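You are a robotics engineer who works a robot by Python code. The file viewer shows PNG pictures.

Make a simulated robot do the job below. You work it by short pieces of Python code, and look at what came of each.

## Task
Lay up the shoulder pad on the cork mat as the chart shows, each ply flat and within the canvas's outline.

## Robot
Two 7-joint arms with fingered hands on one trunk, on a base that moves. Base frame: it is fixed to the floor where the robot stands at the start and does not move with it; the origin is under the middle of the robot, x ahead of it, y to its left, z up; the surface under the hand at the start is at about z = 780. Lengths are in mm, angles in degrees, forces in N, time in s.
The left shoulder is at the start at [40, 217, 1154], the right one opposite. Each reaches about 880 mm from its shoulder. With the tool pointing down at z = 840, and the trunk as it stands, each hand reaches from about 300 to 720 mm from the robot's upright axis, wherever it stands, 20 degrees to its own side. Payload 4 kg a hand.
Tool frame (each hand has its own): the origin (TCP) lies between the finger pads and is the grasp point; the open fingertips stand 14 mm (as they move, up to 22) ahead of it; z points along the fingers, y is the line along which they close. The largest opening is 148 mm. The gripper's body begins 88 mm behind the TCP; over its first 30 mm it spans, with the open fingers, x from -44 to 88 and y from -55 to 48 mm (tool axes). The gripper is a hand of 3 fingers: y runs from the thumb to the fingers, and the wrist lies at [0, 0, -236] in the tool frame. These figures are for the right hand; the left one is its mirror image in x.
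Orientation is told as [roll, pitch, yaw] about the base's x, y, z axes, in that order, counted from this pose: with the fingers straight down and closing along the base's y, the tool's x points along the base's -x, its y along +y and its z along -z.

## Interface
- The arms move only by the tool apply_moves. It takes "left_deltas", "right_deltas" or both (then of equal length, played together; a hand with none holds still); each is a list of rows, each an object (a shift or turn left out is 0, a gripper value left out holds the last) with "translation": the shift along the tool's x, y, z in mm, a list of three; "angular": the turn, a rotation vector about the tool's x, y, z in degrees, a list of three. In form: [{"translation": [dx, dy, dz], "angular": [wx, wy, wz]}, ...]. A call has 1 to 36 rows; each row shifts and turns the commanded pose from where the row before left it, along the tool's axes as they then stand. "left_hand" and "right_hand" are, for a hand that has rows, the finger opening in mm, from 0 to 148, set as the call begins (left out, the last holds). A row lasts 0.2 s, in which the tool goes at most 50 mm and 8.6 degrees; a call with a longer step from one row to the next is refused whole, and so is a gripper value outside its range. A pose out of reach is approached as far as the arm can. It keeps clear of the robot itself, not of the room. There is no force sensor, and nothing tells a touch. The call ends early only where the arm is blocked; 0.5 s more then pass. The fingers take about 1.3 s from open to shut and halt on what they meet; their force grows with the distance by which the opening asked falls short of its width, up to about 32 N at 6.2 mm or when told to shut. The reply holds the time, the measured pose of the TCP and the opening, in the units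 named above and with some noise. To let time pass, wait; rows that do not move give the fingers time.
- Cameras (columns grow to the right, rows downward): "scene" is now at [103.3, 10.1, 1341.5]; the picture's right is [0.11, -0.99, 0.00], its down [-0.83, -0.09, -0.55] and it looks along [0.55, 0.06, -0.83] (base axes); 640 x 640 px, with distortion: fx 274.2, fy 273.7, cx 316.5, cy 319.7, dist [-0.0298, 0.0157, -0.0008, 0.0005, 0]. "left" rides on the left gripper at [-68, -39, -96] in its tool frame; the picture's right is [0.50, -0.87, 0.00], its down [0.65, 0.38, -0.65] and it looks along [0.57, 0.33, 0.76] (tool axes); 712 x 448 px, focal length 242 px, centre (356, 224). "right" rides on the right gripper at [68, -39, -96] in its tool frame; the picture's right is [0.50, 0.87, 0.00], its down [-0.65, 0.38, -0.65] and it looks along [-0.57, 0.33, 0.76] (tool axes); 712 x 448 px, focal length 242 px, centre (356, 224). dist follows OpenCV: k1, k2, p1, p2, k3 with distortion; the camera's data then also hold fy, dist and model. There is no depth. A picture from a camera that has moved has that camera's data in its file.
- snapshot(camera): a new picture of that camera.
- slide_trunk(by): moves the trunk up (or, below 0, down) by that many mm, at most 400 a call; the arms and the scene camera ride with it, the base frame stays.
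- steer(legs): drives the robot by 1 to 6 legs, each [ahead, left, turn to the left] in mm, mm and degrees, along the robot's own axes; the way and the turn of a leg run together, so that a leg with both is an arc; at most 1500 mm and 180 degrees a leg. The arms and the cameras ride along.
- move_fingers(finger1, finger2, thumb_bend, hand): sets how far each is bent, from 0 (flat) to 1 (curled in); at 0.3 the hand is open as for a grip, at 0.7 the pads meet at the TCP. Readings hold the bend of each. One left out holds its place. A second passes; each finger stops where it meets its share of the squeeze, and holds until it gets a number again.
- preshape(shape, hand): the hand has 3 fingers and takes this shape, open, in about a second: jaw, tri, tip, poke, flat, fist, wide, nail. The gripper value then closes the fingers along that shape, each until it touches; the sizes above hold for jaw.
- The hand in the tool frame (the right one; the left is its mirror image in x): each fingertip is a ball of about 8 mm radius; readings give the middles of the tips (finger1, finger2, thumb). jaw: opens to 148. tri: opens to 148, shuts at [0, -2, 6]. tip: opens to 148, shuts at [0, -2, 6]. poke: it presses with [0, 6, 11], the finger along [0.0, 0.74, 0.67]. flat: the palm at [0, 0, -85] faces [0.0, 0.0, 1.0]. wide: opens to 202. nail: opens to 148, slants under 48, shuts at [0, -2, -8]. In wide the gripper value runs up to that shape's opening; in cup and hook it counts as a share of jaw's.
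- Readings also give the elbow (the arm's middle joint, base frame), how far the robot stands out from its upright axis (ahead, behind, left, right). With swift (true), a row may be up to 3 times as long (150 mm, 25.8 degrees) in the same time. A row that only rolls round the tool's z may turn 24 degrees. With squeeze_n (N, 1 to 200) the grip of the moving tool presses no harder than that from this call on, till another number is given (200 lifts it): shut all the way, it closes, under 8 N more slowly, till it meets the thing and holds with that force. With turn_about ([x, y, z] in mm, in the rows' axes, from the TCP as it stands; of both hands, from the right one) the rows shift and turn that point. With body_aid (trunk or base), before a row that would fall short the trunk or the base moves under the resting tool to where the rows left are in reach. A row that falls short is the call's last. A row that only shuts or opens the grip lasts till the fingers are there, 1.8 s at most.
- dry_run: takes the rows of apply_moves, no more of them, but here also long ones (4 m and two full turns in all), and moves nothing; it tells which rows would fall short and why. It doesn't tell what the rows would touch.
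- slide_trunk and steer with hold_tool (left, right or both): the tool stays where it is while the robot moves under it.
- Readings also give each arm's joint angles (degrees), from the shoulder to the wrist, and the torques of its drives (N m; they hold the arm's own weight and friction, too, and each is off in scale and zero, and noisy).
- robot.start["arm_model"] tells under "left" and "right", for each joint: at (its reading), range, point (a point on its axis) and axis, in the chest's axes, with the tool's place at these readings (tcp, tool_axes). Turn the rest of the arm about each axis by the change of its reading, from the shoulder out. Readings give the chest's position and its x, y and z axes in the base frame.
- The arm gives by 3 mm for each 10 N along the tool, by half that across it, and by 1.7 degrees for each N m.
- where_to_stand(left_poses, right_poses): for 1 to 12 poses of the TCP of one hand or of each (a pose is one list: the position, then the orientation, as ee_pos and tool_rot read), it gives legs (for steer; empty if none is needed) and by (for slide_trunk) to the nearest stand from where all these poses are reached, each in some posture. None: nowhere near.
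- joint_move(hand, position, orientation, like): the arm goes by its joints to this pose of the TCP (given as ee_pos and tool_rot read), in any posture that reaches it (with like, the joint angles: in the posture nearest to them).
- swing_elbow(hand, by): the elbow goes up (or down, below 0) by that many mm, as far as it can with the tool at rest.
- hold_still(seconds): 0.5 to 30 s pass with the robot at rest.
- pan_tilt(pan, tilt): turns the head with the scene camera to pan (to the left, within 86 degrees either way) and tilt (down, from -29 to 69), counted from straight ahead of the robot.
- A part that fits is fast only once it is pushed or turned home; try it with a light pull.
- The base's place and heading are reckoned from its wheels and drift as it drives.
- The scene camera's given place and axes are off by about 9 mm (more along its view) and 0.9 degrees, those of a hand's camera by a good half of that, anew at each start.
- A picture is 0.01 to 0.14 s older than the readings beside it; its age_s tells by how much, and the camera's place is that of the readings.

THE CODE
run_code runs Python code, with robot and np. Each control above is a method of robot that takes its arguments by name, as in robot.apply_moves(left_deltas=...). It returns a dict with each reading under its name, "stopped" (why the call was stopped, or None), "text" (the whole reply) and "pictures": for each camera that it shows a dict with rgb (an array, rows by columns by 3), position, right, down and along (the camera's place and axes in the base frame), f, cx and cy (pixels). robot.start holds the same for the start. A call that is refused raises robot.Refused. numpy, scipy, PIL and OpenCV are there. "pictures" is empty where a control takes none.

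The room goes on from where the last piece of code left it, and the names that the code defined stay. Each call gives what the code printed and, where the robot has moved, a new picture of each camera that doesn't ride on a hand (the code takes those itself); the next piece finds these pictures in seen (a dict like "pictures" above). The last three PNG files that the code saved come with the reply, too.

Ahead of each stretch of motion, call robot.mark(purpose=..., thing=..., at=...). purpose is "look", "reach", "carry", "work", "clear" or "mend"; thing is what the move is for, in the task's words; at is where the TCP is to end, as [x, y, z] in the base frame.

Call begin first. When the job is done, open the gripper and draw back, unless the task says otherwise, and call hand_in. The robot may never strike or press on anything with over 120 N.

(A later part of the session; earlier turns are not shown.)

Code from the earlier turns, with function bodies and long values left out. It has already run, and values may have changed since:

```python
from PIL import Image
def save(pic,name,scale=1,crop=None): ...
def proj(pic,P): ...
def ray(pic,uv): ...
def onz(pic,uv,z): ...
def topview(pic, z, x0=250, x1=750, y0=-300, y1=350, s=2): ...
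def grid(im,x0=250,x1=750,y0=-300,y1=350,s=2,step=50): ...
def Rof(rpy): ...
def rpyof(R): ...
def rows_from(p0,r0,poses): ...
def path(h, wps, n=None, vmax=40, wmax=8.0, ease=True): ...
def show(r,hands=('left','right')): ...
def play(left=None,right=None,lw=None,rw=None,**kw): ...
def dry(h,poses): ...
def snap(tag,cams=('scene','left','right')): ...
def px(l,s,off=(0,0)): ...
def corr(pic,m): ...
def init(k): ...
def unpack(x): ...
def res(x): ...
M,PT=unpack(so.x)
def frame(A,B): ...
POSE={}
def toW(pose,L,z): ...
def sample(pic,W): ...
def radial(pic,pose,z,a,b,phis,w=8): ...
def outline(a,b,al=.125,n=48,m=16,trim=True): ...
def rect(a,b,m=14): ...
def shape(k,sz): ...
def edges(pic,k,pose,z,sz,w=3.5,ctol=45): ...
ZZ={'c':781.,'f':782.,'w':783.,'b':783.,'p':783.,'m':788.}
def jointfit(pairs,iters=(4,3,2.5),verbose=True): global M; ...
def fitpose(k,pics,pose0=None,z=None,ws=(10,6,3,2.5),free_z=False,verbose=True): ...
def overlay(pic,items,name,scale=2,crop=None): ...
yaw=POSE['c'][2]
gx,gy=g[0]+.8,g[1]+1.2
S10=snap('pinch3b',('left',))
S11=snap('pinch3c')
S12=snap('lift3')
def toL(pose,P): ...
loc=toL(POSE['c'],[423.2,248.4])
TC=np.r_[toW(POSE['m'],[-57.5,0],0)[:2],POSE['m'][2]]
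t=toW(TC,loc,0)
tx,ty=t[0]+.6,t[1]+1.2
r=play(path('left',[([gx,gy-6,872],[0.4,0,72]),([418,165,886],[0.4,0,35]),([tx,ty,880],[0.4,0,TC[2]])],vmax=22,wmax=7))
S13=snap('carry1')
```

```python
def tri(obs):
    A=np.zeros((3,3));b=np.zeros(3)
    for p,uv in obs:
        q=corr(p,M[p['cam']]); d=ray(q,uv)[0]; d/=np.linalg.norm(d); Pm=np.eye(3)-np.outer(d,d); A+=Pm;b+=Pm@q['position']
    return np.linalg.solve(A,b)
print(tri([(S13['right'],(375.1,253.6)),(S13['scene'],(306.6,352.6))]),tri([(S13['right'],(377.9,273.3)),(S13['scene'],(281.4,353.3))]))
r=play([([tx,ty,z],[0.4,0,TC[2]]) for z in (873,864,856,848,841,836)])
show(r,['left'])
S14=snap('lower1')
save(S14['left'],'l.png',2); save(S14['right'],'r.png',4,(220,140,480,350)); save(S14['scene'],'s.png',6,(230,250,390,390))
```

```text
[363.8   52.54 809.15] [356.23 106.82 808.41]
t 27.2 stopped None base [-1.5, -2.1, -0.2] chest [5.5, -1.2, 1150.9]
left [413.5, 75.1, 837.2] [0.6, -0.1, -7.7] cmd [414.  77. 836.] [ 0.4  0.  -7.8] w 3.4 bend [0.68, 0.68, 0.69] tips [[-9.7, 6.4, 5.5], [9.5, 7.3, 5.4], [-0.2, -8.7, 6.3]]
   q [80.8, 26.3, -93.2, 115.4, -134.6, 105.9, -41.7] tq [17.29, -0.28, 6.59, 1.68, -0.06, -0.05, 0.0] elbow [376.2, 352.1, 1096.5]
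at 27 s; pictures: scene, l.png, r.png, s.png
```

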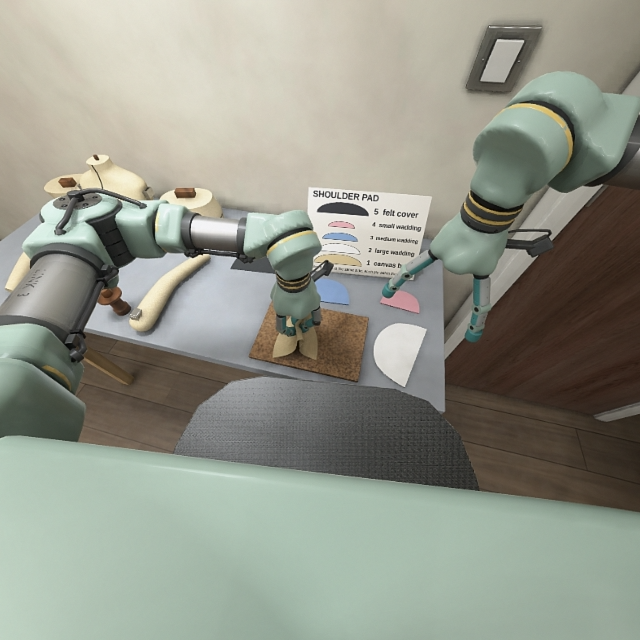

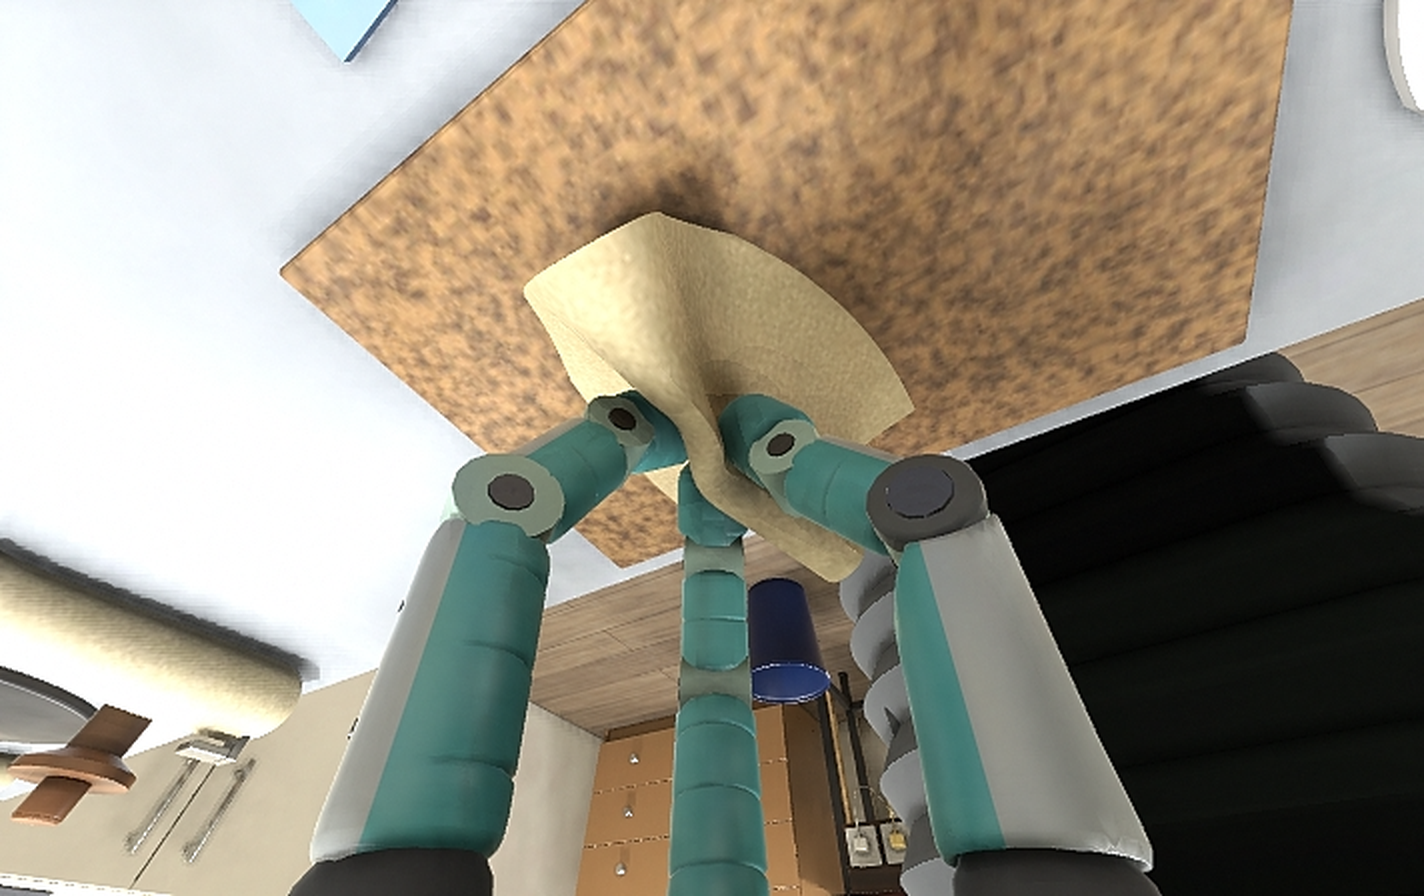

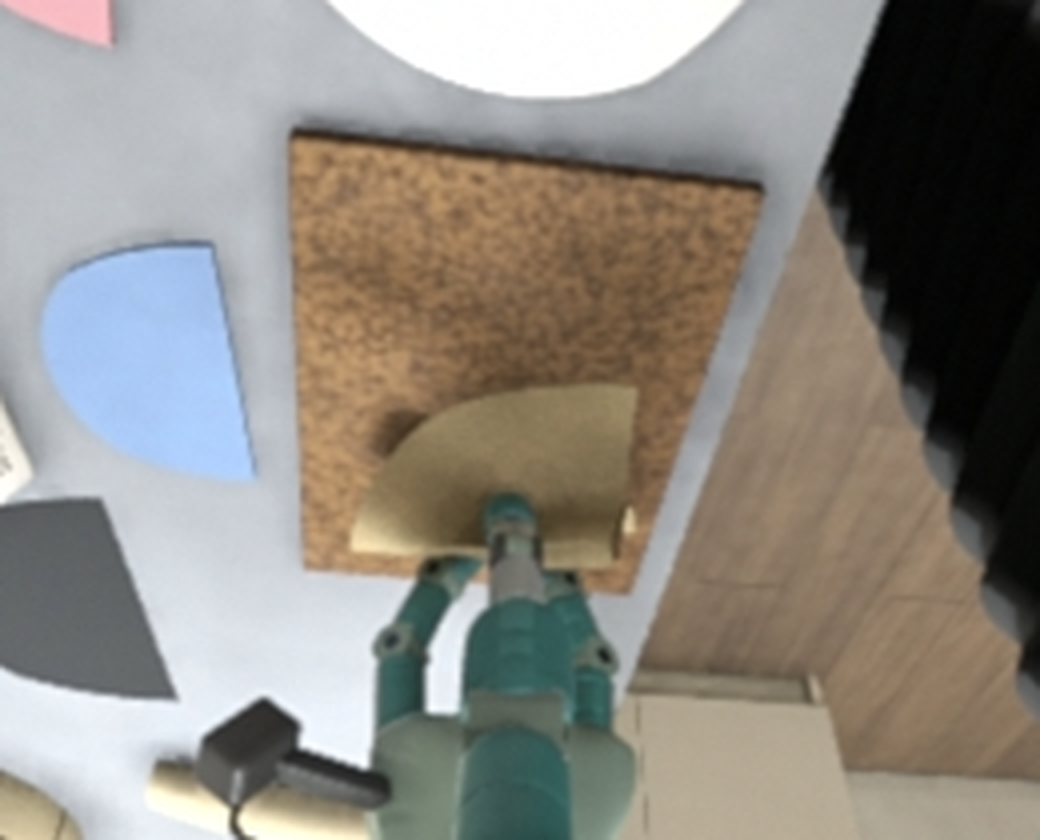

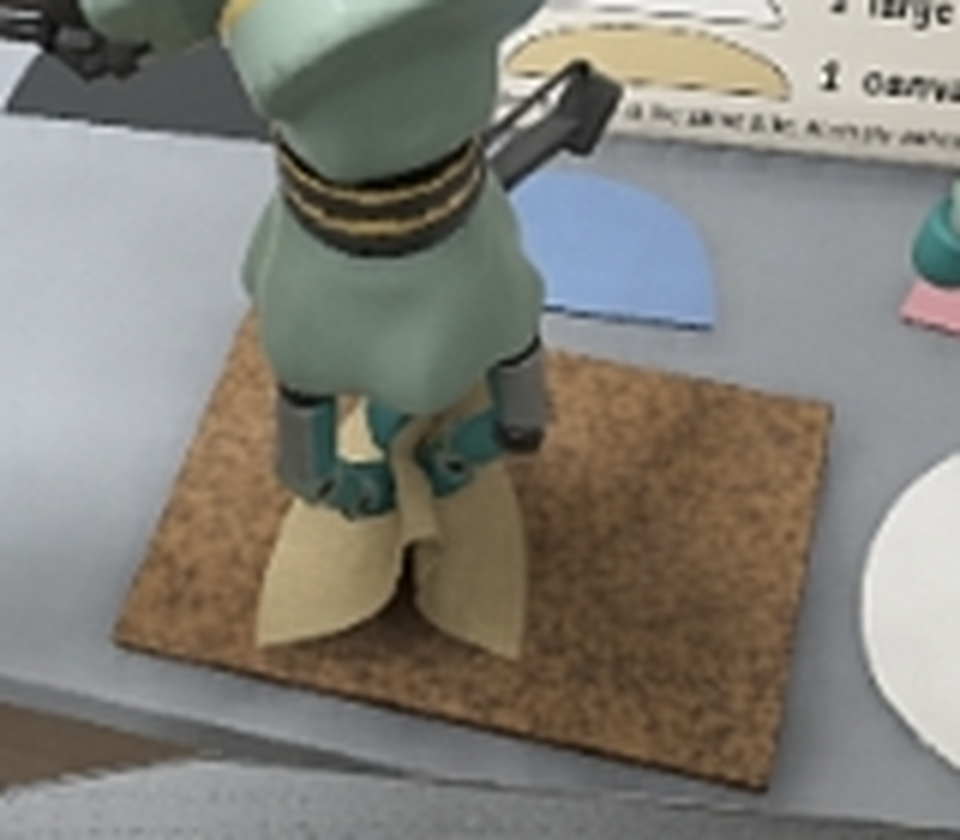

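```python
r=play([([tx,ty,z],[0.3,0,TC[2]]) for z in (828,819,811,804,799.5)])
show(r,['left'])
robot.mark(purpose='clear',thing='canvas base',at=[413.4,75.8,804])
r=robot.move_fingers(thumb_bend=0.59,hand='left'); show(r,['left'])
S15=snap('rel1a',('left',)); overlay(S15['left'],[('c',TC,790.4+1.5,(255,0,0))],'l0.png',1.5)
r=robot.move_fingers(thumb_bend=0.50,hand='left'); show(r,['left'])
S16=snap('rel1b',('left',)); overlay(S16['left'],[('c',TC,790.4+1.5,(255,0,0))],'l1.png',1.5)
```

```text
t 28.5 stopped None base [-1.5, -2.1, -0.2] chest [4.1, -1.2, 1156.2]
left [414.0, 76.7, 805.7] [0.5, -0.4, -7.7] cmd [414.   77.  799.5] [ 0.3  0.  -7.8] w 3.4 bend [0.68, 0.68, 0.69] tips [[-9.7, 6.4, 5.5], [9.5, 7.3, 5.4], [-0.2, -8.7, 6.3]]
   q [76.0, 26.0, -94.1, 113.2, -138.9, 104.1, -42.1] tq [13.59, -0.15, 4.04, 1.14, -0.06, -0.16, -0.1] elbow [369.2, 349.8, 1069.9]
t 29.4 stopped None base [-1.5, -2.1, -0.2] chest [4.5, -0.9, 1156.1]
left [414.5, 77.2, 805.3] [0.5, -0.4, -7.7] cmd [414.   77.  799.5] [ 0.3  0.  -7.8] w 18.5 bend [0.68, 0.69, 0.59] tips [[-9.9, 6.3, 5.7], [10.0, 6.3, 5.5], [0.2, -26.1, 5.0]]
   q [76.0, 26.0, -94.1, 113.1, -138.9, 104.0, -42.2] tq [13.45, 0.23, 4.61, 1.85, 0.04, -0.32, -0.06] elbow [369.2, 349.8, 1069.9]
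t 30.3 stopped None base [-1.5, -2.1, -0.2] chest [4.5, -1.0, 1156.1]
left [414.5, 76.9, 805.4] [0.3, -0.3, -7.7] cmd [414.   77.  799.5] [ 0.3  0.  -7.8] w 34.4 bend [0.69, 0.69, 0.51] tips [[-9.7, 4.9, 4.0], [9.6, 4.4, 5.3], [-0.1, -42.7, 5.9]]
   q [75.9, 26.1, -93.9, 113.2, -138.8, 103.9, -42.2] tq [13.68, 0.39, 4.4, 1.72, -0.02, -0.18, -0.04] elbow [370.3, 351.5, 1071.4]
at 30 s; pictures: scene, l0.png, l1.png
```

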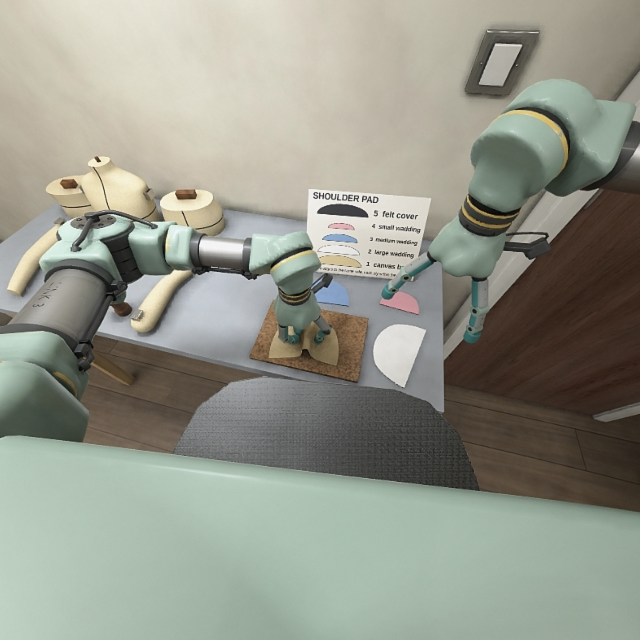

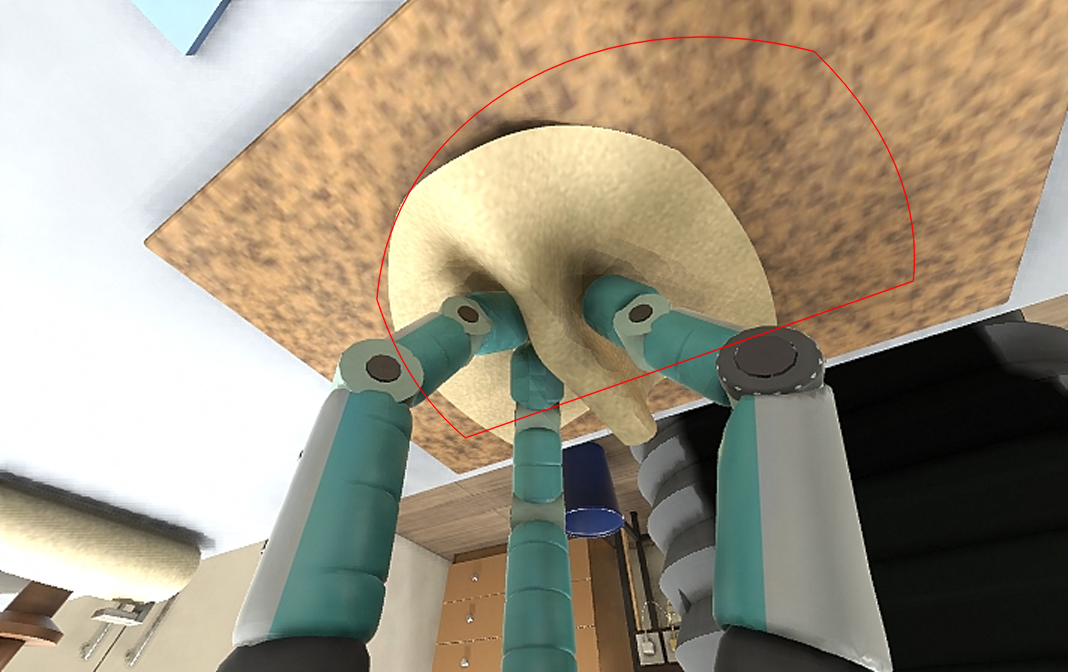

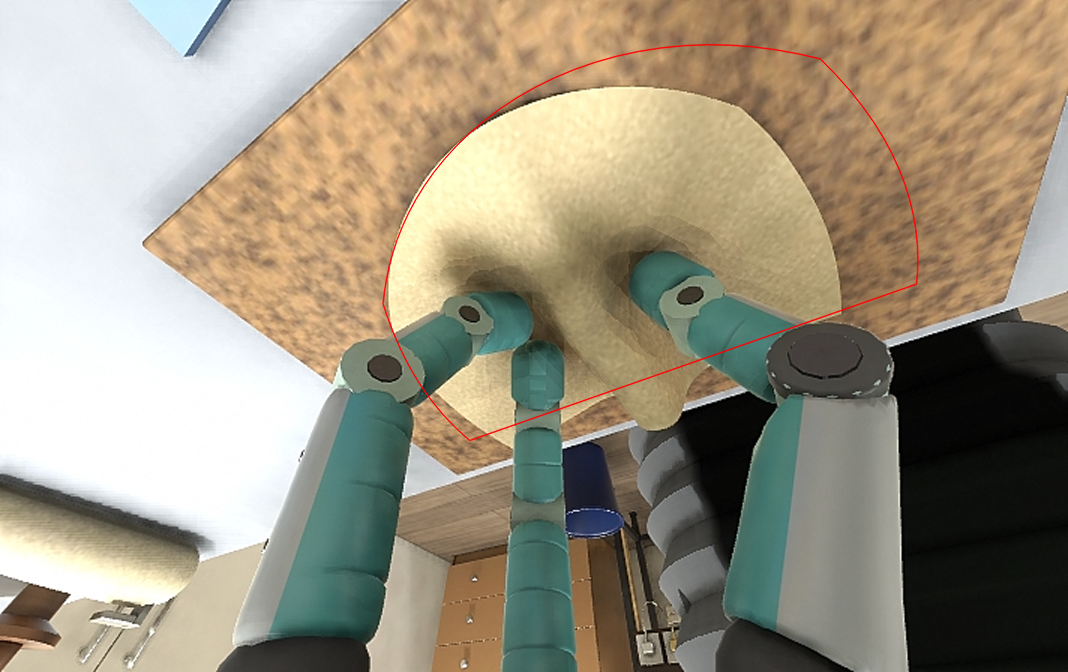

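```python
r=robot.move_fingers(thumb_bend=0.41,hand='left'); show(r,['left'])
S17=snap('rel1c'); ZZ['c']=791.9
pc=fitpose('c',[S17['left'],S17['right'],S17['scene']],TC,ws=(20,14,10,6,3,2.5))
overlay(S17['left'],[('c',TC,ZZ['c'],(255,0,0)),('c',pc,ZZ['c'],(0,0,255))],'l.png')
overlay(S17['right'],[('c',TC,ZZ['c'],(255,0,0)),('c',pc,ZZ['c'],(0,0,255))],'r.png',4,(220,140,480,350))
overlay(S17['scene'],[('c',TC,ZZ['c'],(255,0,0)),('c',pc,ZZ['c'],(0,0,255))],'s.png',6,(230,250,390,390))
```

```text
t 31.2 stopped None base [-1.5, -2.1, -0.2] chest [4.5, -1.1, 1156.1]
left [412.9, 75.9, 804.2] [0.4, -0.3, -7.7] cmd [414.   77.  799.5] [ 0.3  0.  -7.8] w 51.0 bend [0.69, 0.69, 0.43] tips [[-9.7, 4.9, 4.0], [8.8, 4.6, 4.9], [-0.2, -61.2, 5.7]]
   q [75.9, 26.1, -94.0, 113.2, -138.9, 104.0, -42.2] tq [14.67, -0.43, 4.03, 1.53, -0.05, -0.07, -0.02] elbow [372.4, 350.8, 1070.0]
c pose [358.59  55.09  -1.75] z 791.9 n [43, 47, 38] mad px 0.51 p90 1.74
at 31 s; pictures: scene, l.png, r.png, s.png
```

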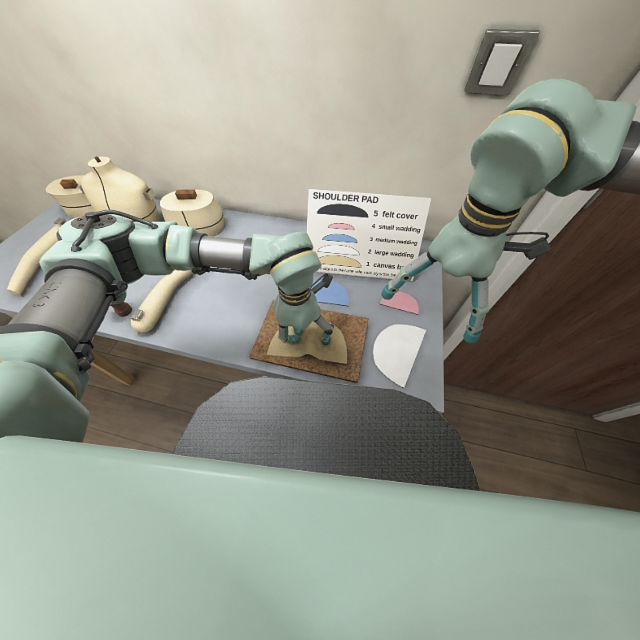

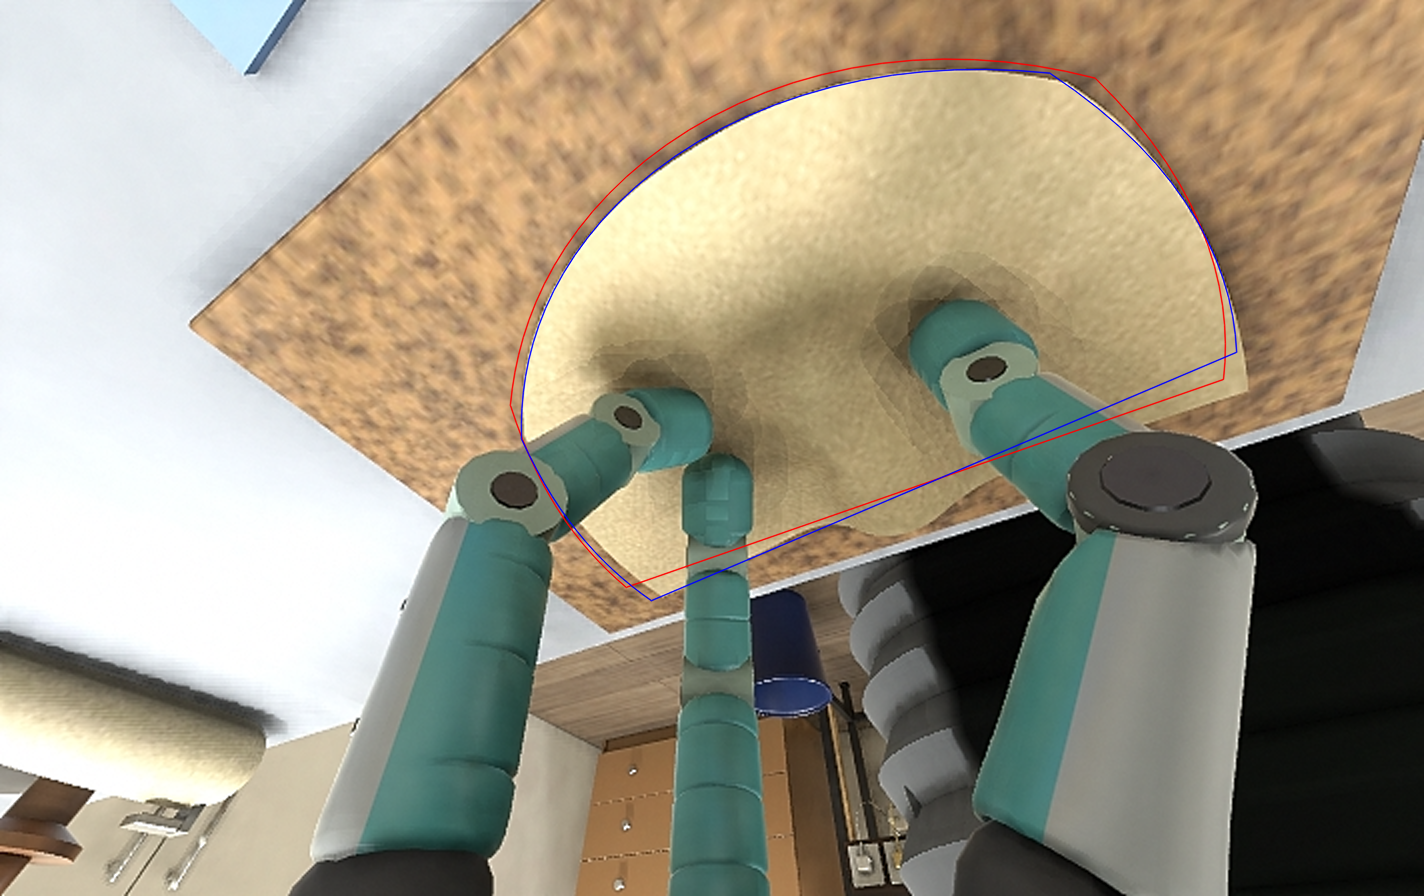

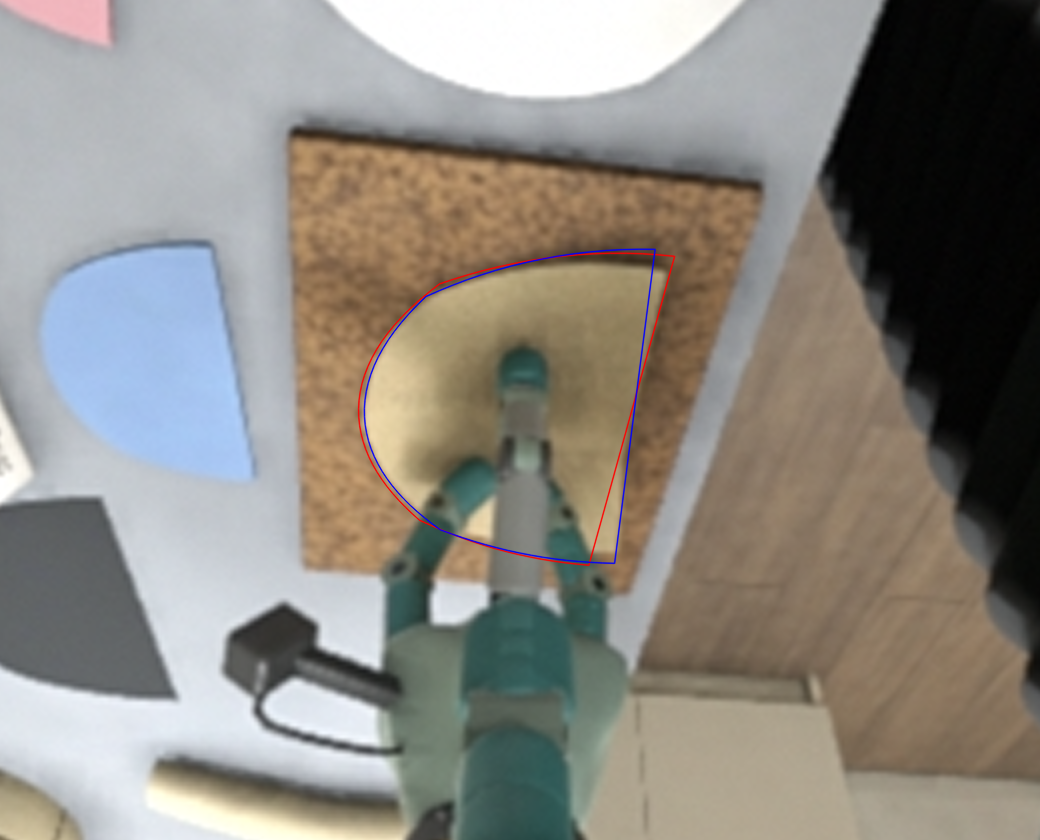

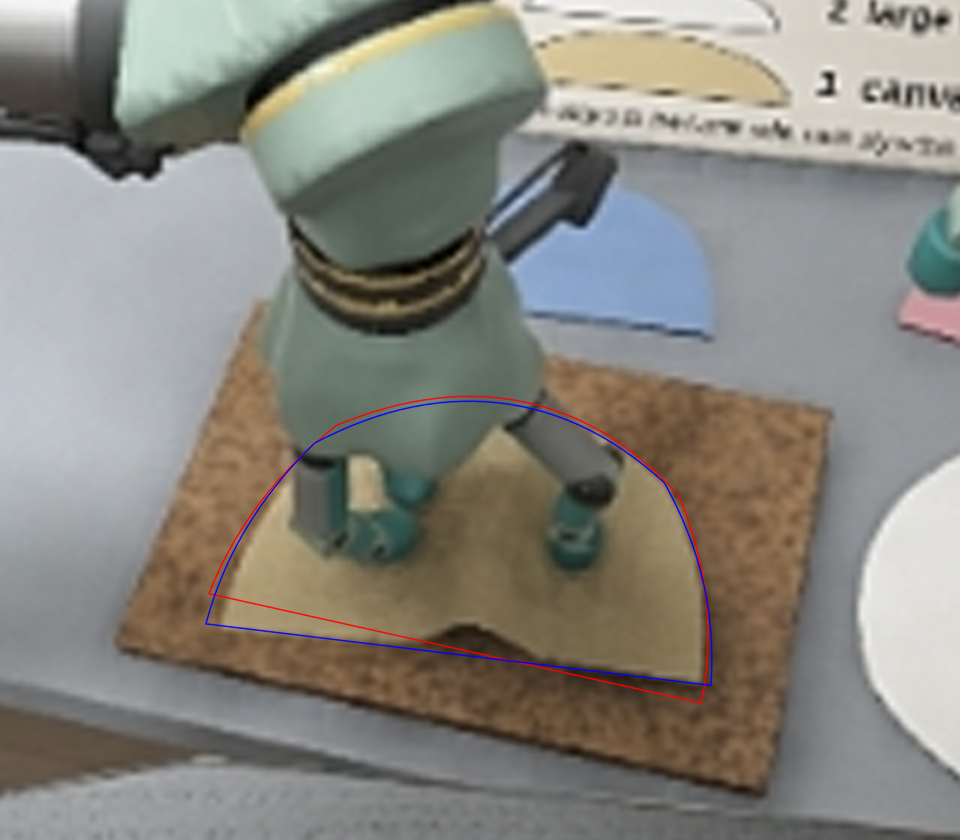

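```python
robot.mark(purpose='clear',thing='canvas base',at=[420,85,860])
r=play([([tx,ty,805],[0.3,0,TC[2]]),([tx,ty,814],[0.3,0,TC[2]]),([tx+1,ty+1,830],[0.2,0,TC[2]]),([tx+3,ty+4,848],[0,0,TC[2]]),([420,85,860],[0,0,TC[2]])])
show(r,['left'])
S18=snap('off1')
pc=fitpose('c',[S18['left'],S18['right'],S18['scene']],pc,ws=(10,6,3,2.5),free_z=True)
overlay(S18['left'],[('c',TC,ZZ['c'],(255,0,0)),('c',pc,ZZ['c'],(0,0,255))],'l.png')
overlay(S18['right'],[('c',pc,ZZ['c'],(0,0,255))],'r.png',4,(220,140,480,350))
save(S18['scene'],'s.png',6,(230,250,390,390))
```

```text
t 32.7 stopped None base [-1.5, -2.1, -0.2] chest [5.7, -0.1, 1155.8]
left [418.8, 83.9, 861.8] [0.0, -0.2, -7.8] cmd [420.  85. 860.] [ 0.   0.  -7.8] w 52.6 bend [0.68, 0.68, 0.43] tips [[-9.8, 5.3, 5.9], [9.4, 5.5, 6.2], [-0.2, -61.2, 5.7]]
   q [82.3, 27.9, -91.2, 115.5, -133.0, 107.5, -44.2] tq [18.16, 0.15, 7.06, 1.29, 0.08, 0.09, -0.09] elbow [375.9, 362.2, 1112.7]
c pose [356.28  57.19  -3.74] z 793.6 n [28, 51, 42] mad px 1.13 p90 1.98
at 33 s; pictures: scene, l.png, r.png, s.png
```

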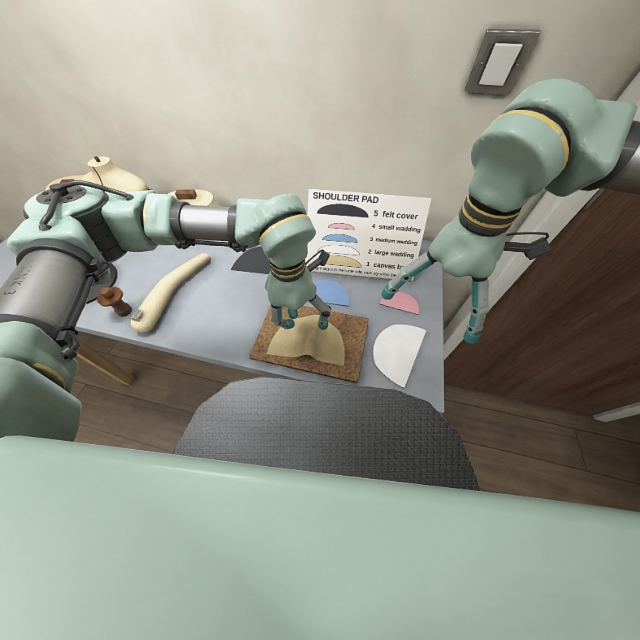

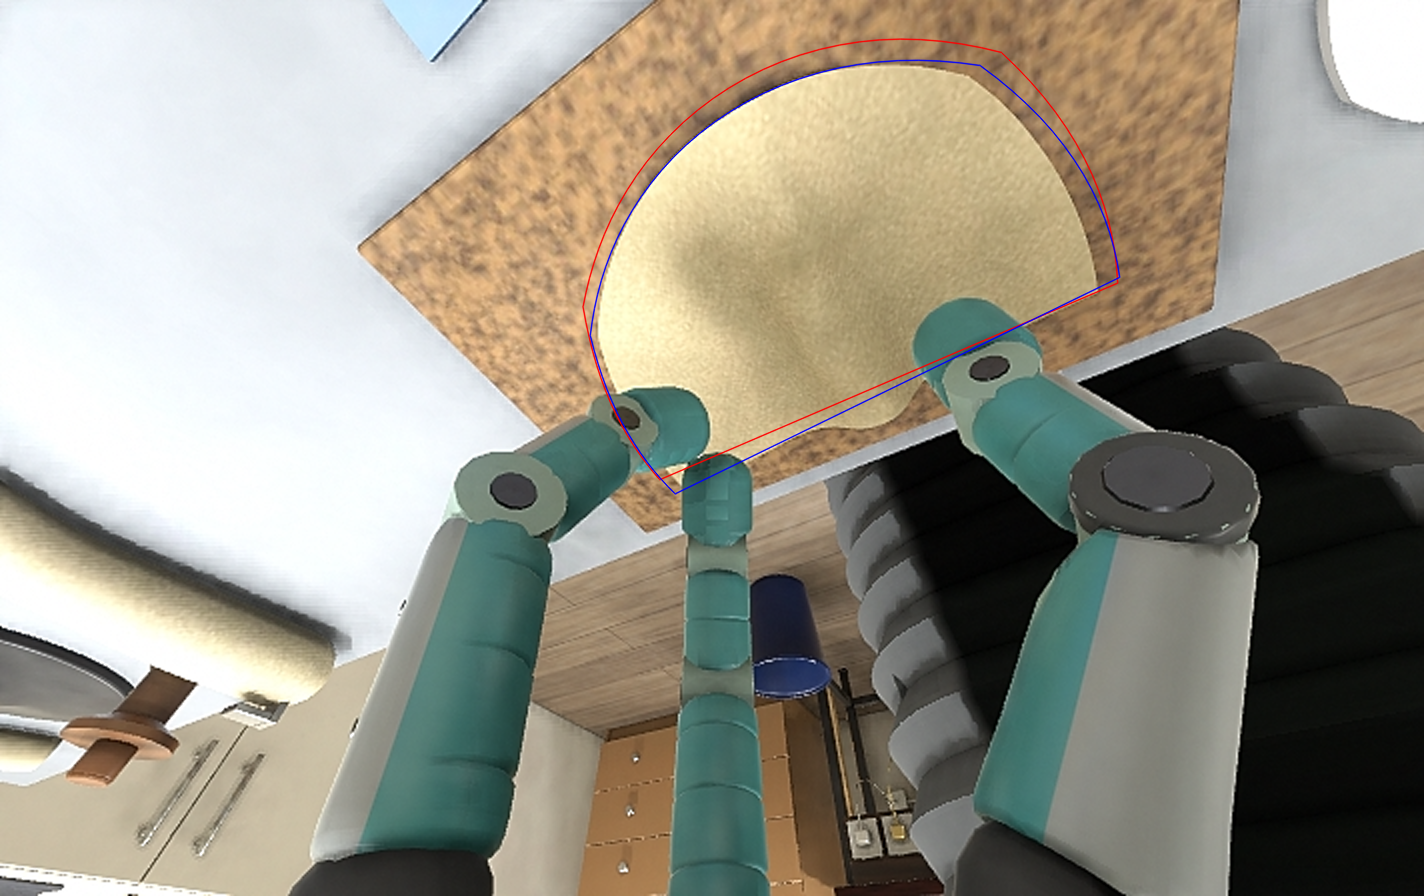

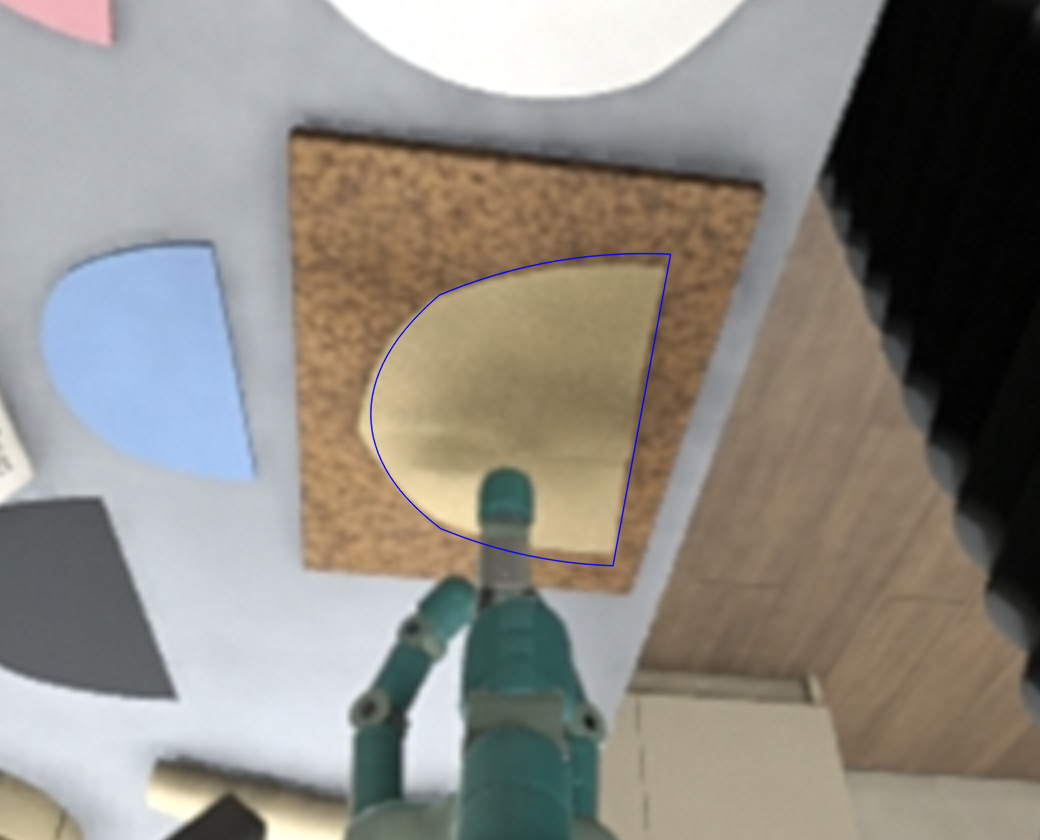

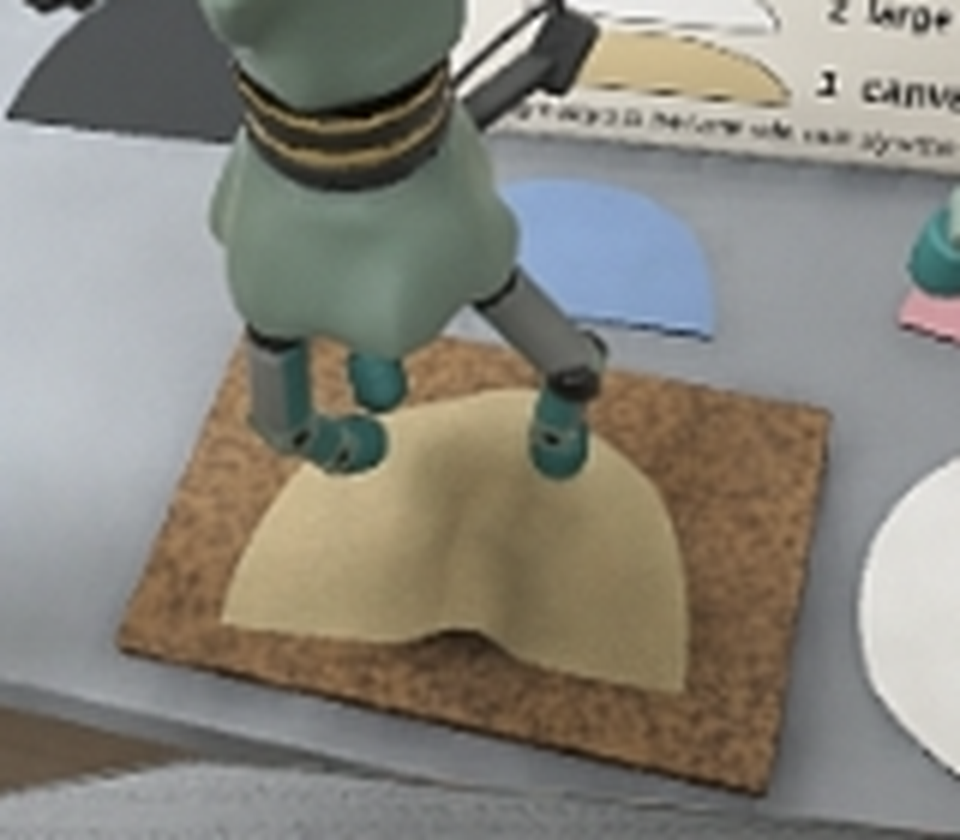

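```python
def Ls(pic,uv,s,off=(0,0)): return (pic,((uv[0]+.5)/s-.5+off[0],(uv[1]+.5)/s-.5+off[1]))
a=tri([Ls(S18['scene'],(465,630),6,(230,250)),Ls(S18['left'],(880,426),2)]); print('crest near',a,toL(TC,a))
a=tri([Ls(S18['scene'],(515,390),6,(230,250)),Ls(S18['right'],(359,425),4,(220,140))]); print('crest far',a,toL(TC,a))
a=tri([Ls(S18['scene'],(222,623),6,(230,250)),Ls(S18['right'],(610,553),4,(220,140))]); print('cornerL',a,toL(TC,a))
a=tri([Ls(S18['scene'],(686,692),6,(230,250)),Ls(S18['right'],(662,264),4,(220,140))]); print('cornerR',a,toL(TC,a))
kw=dict(x0=320,x1=530,y0=-100,y1=200,s=3)
ims=[grid(topview(corr(S18[c],M[c]),792,**kw),**kw) for c in ('left','right')]
Image.fromarray(np.vstack(ims)).save('t.png')
```

```text
crest near [358.82  51.48 813.37] [-1.57 -6.22]
crest far [474.73  44.37 799.67] [114.21   2.55]
cornerL [363.82 144.94 789.95] [-9.37 87.05]
cornerR [352.71 -31.86 790.19] [  3.73 -89.61]
at 33 s; pictures: t.png
```

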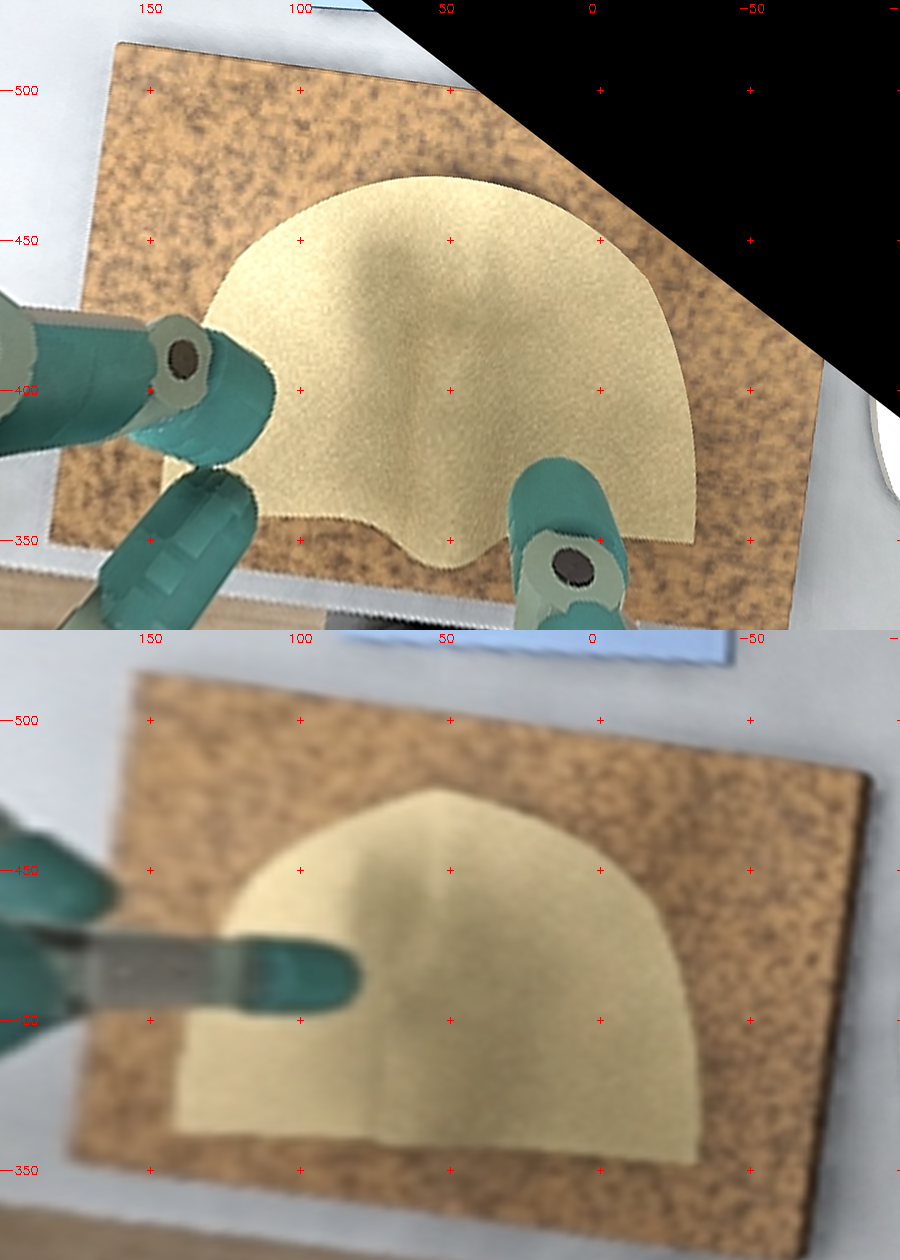

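```python
r=robot.hold_still(seconds=3)
S19=snap('off1b')
ims=[grid(topview(corr(S[c],M[c]),792,**kw),**kw) for S,c in ((S18,'left'),(S19,'left'))]
Image.fromarray(np.vstack(ims)).save('t.png')
save(S19['scene'],'s.png',6,(230,250,390,390))
```

```text
at 36 s; pictures: scene, t.png, s.png
```

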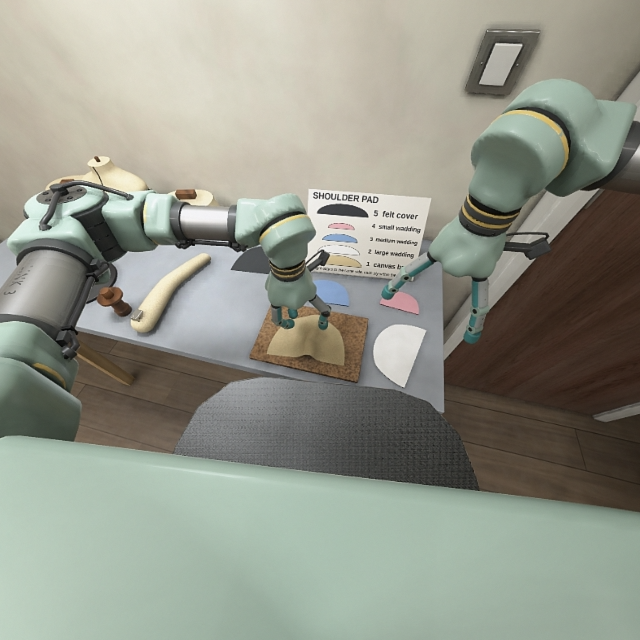

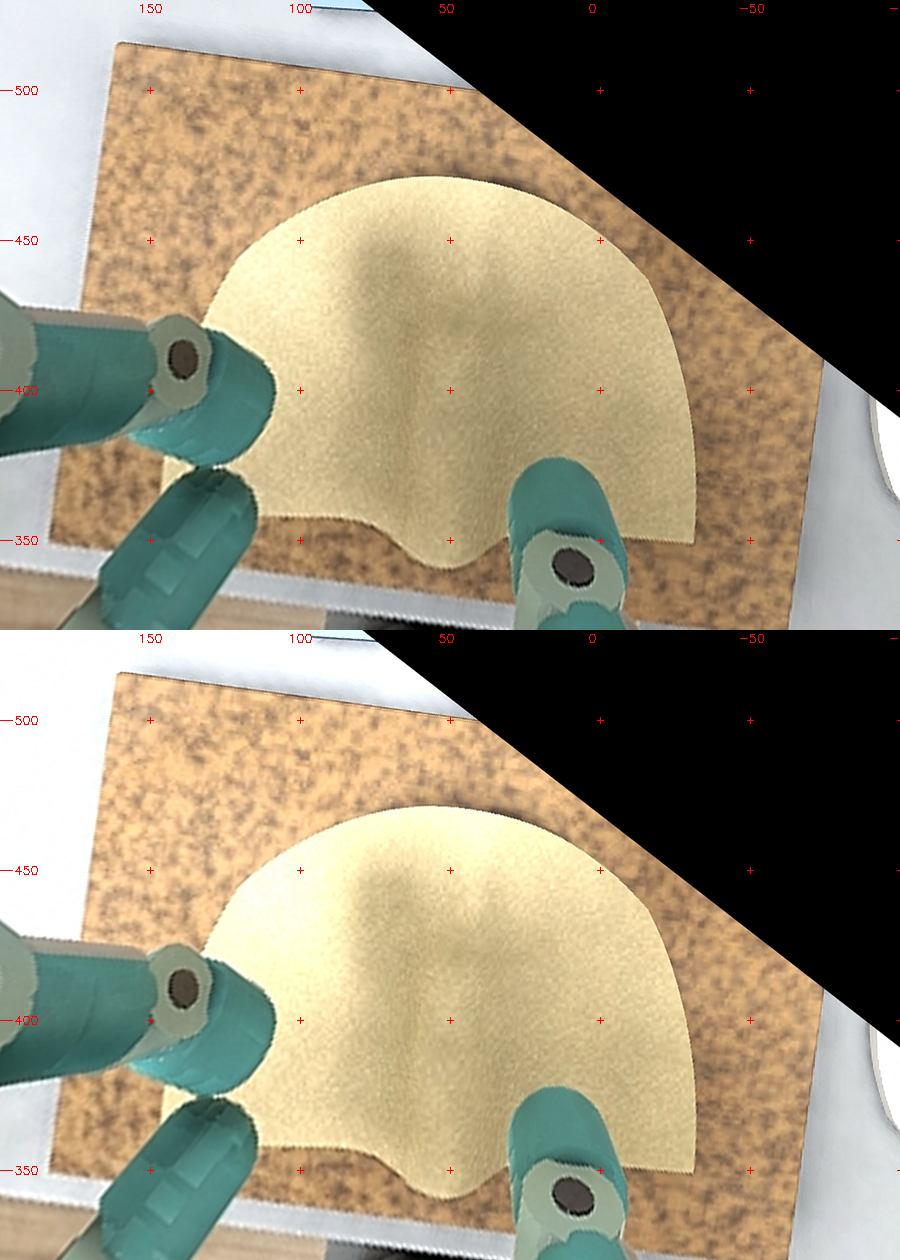

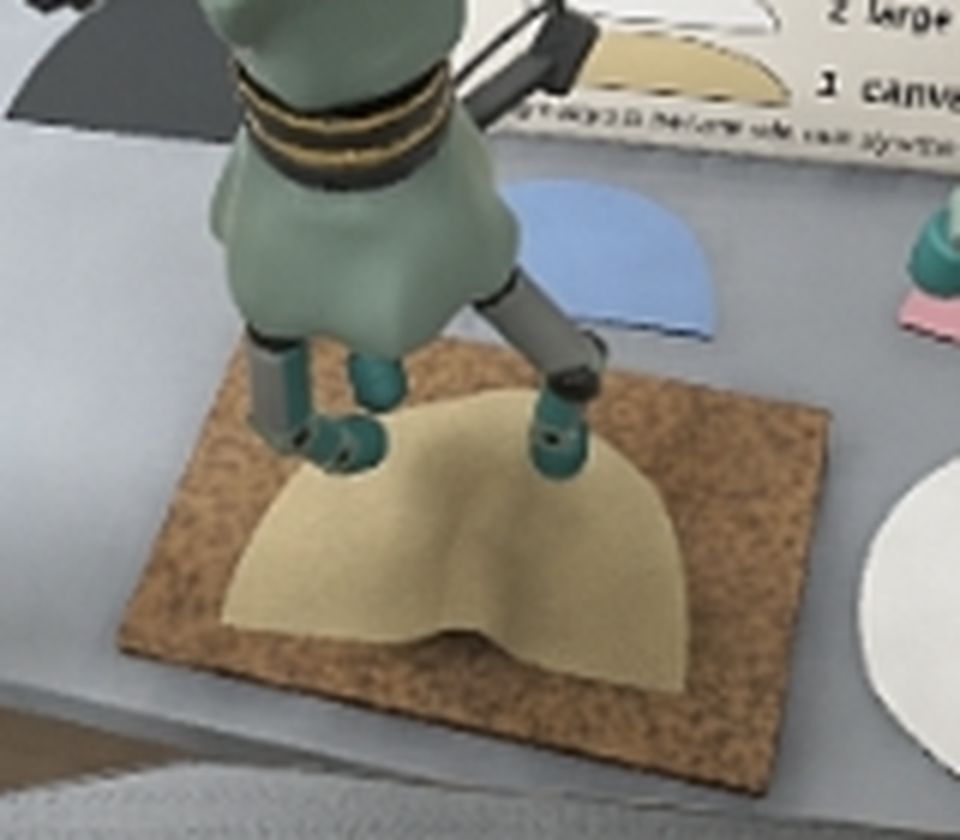

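```python
t=toW(TC,[27,-10],0); px_,py_=t[0]+.5,t[1]+1
robot.mark(purpose='work',thing='canvas base',at=[t[0],t[1],804])
Lp=path('left',[([px_+8,py_+8,842],[-0.3,0,TC[2]]),([px_,py_,824],[-0.5,0,TC[2]])],vmax=18)+[([px_,py_,z],[-0.5,0,TC[2]]) for z in (817,811,805,800)]
r=play(Lp); show(r,['left'])
S20=snap('press1')
overlay(S20['left'],[('c',TC,ZZ['c'],(255,0,0))],'l.png')
overlay(S20['right'],[('c',TC,ZZ['c'],(255,0,0))],'r.png',4,(220,140,480,350))
save(S20['scene'],'s.png',6,(230,250,390,390))
```

```text
t 38.0 stopped None base [-1.5, -2.1, -0.2] chest [3.4, -0.2, 1152.4]
left [387.0, 42.8, 804.5] [-0.5, -0.4, -7.6] cmd [387.1  44.8 800. ] [-0.5  0.  -7.8] w 52.2 bend [0.69, 0.69, 0.43] tips [[-9.8, 4.7, 5.6], [8.3, 5.8, 4.8], [-0.2, -61.2, 5.7]]
   q [75.2, 21.8, -93.9, 116.2, -140.5, 105.8, -36.0] tq [14.72, 0.05, 4.73, 1.96, -0.02, -0.22, -0.09] elbow [377.0, 323.7, 1060.5]
at 38 s; pictures: scene, l.png, r.png, s.png
```

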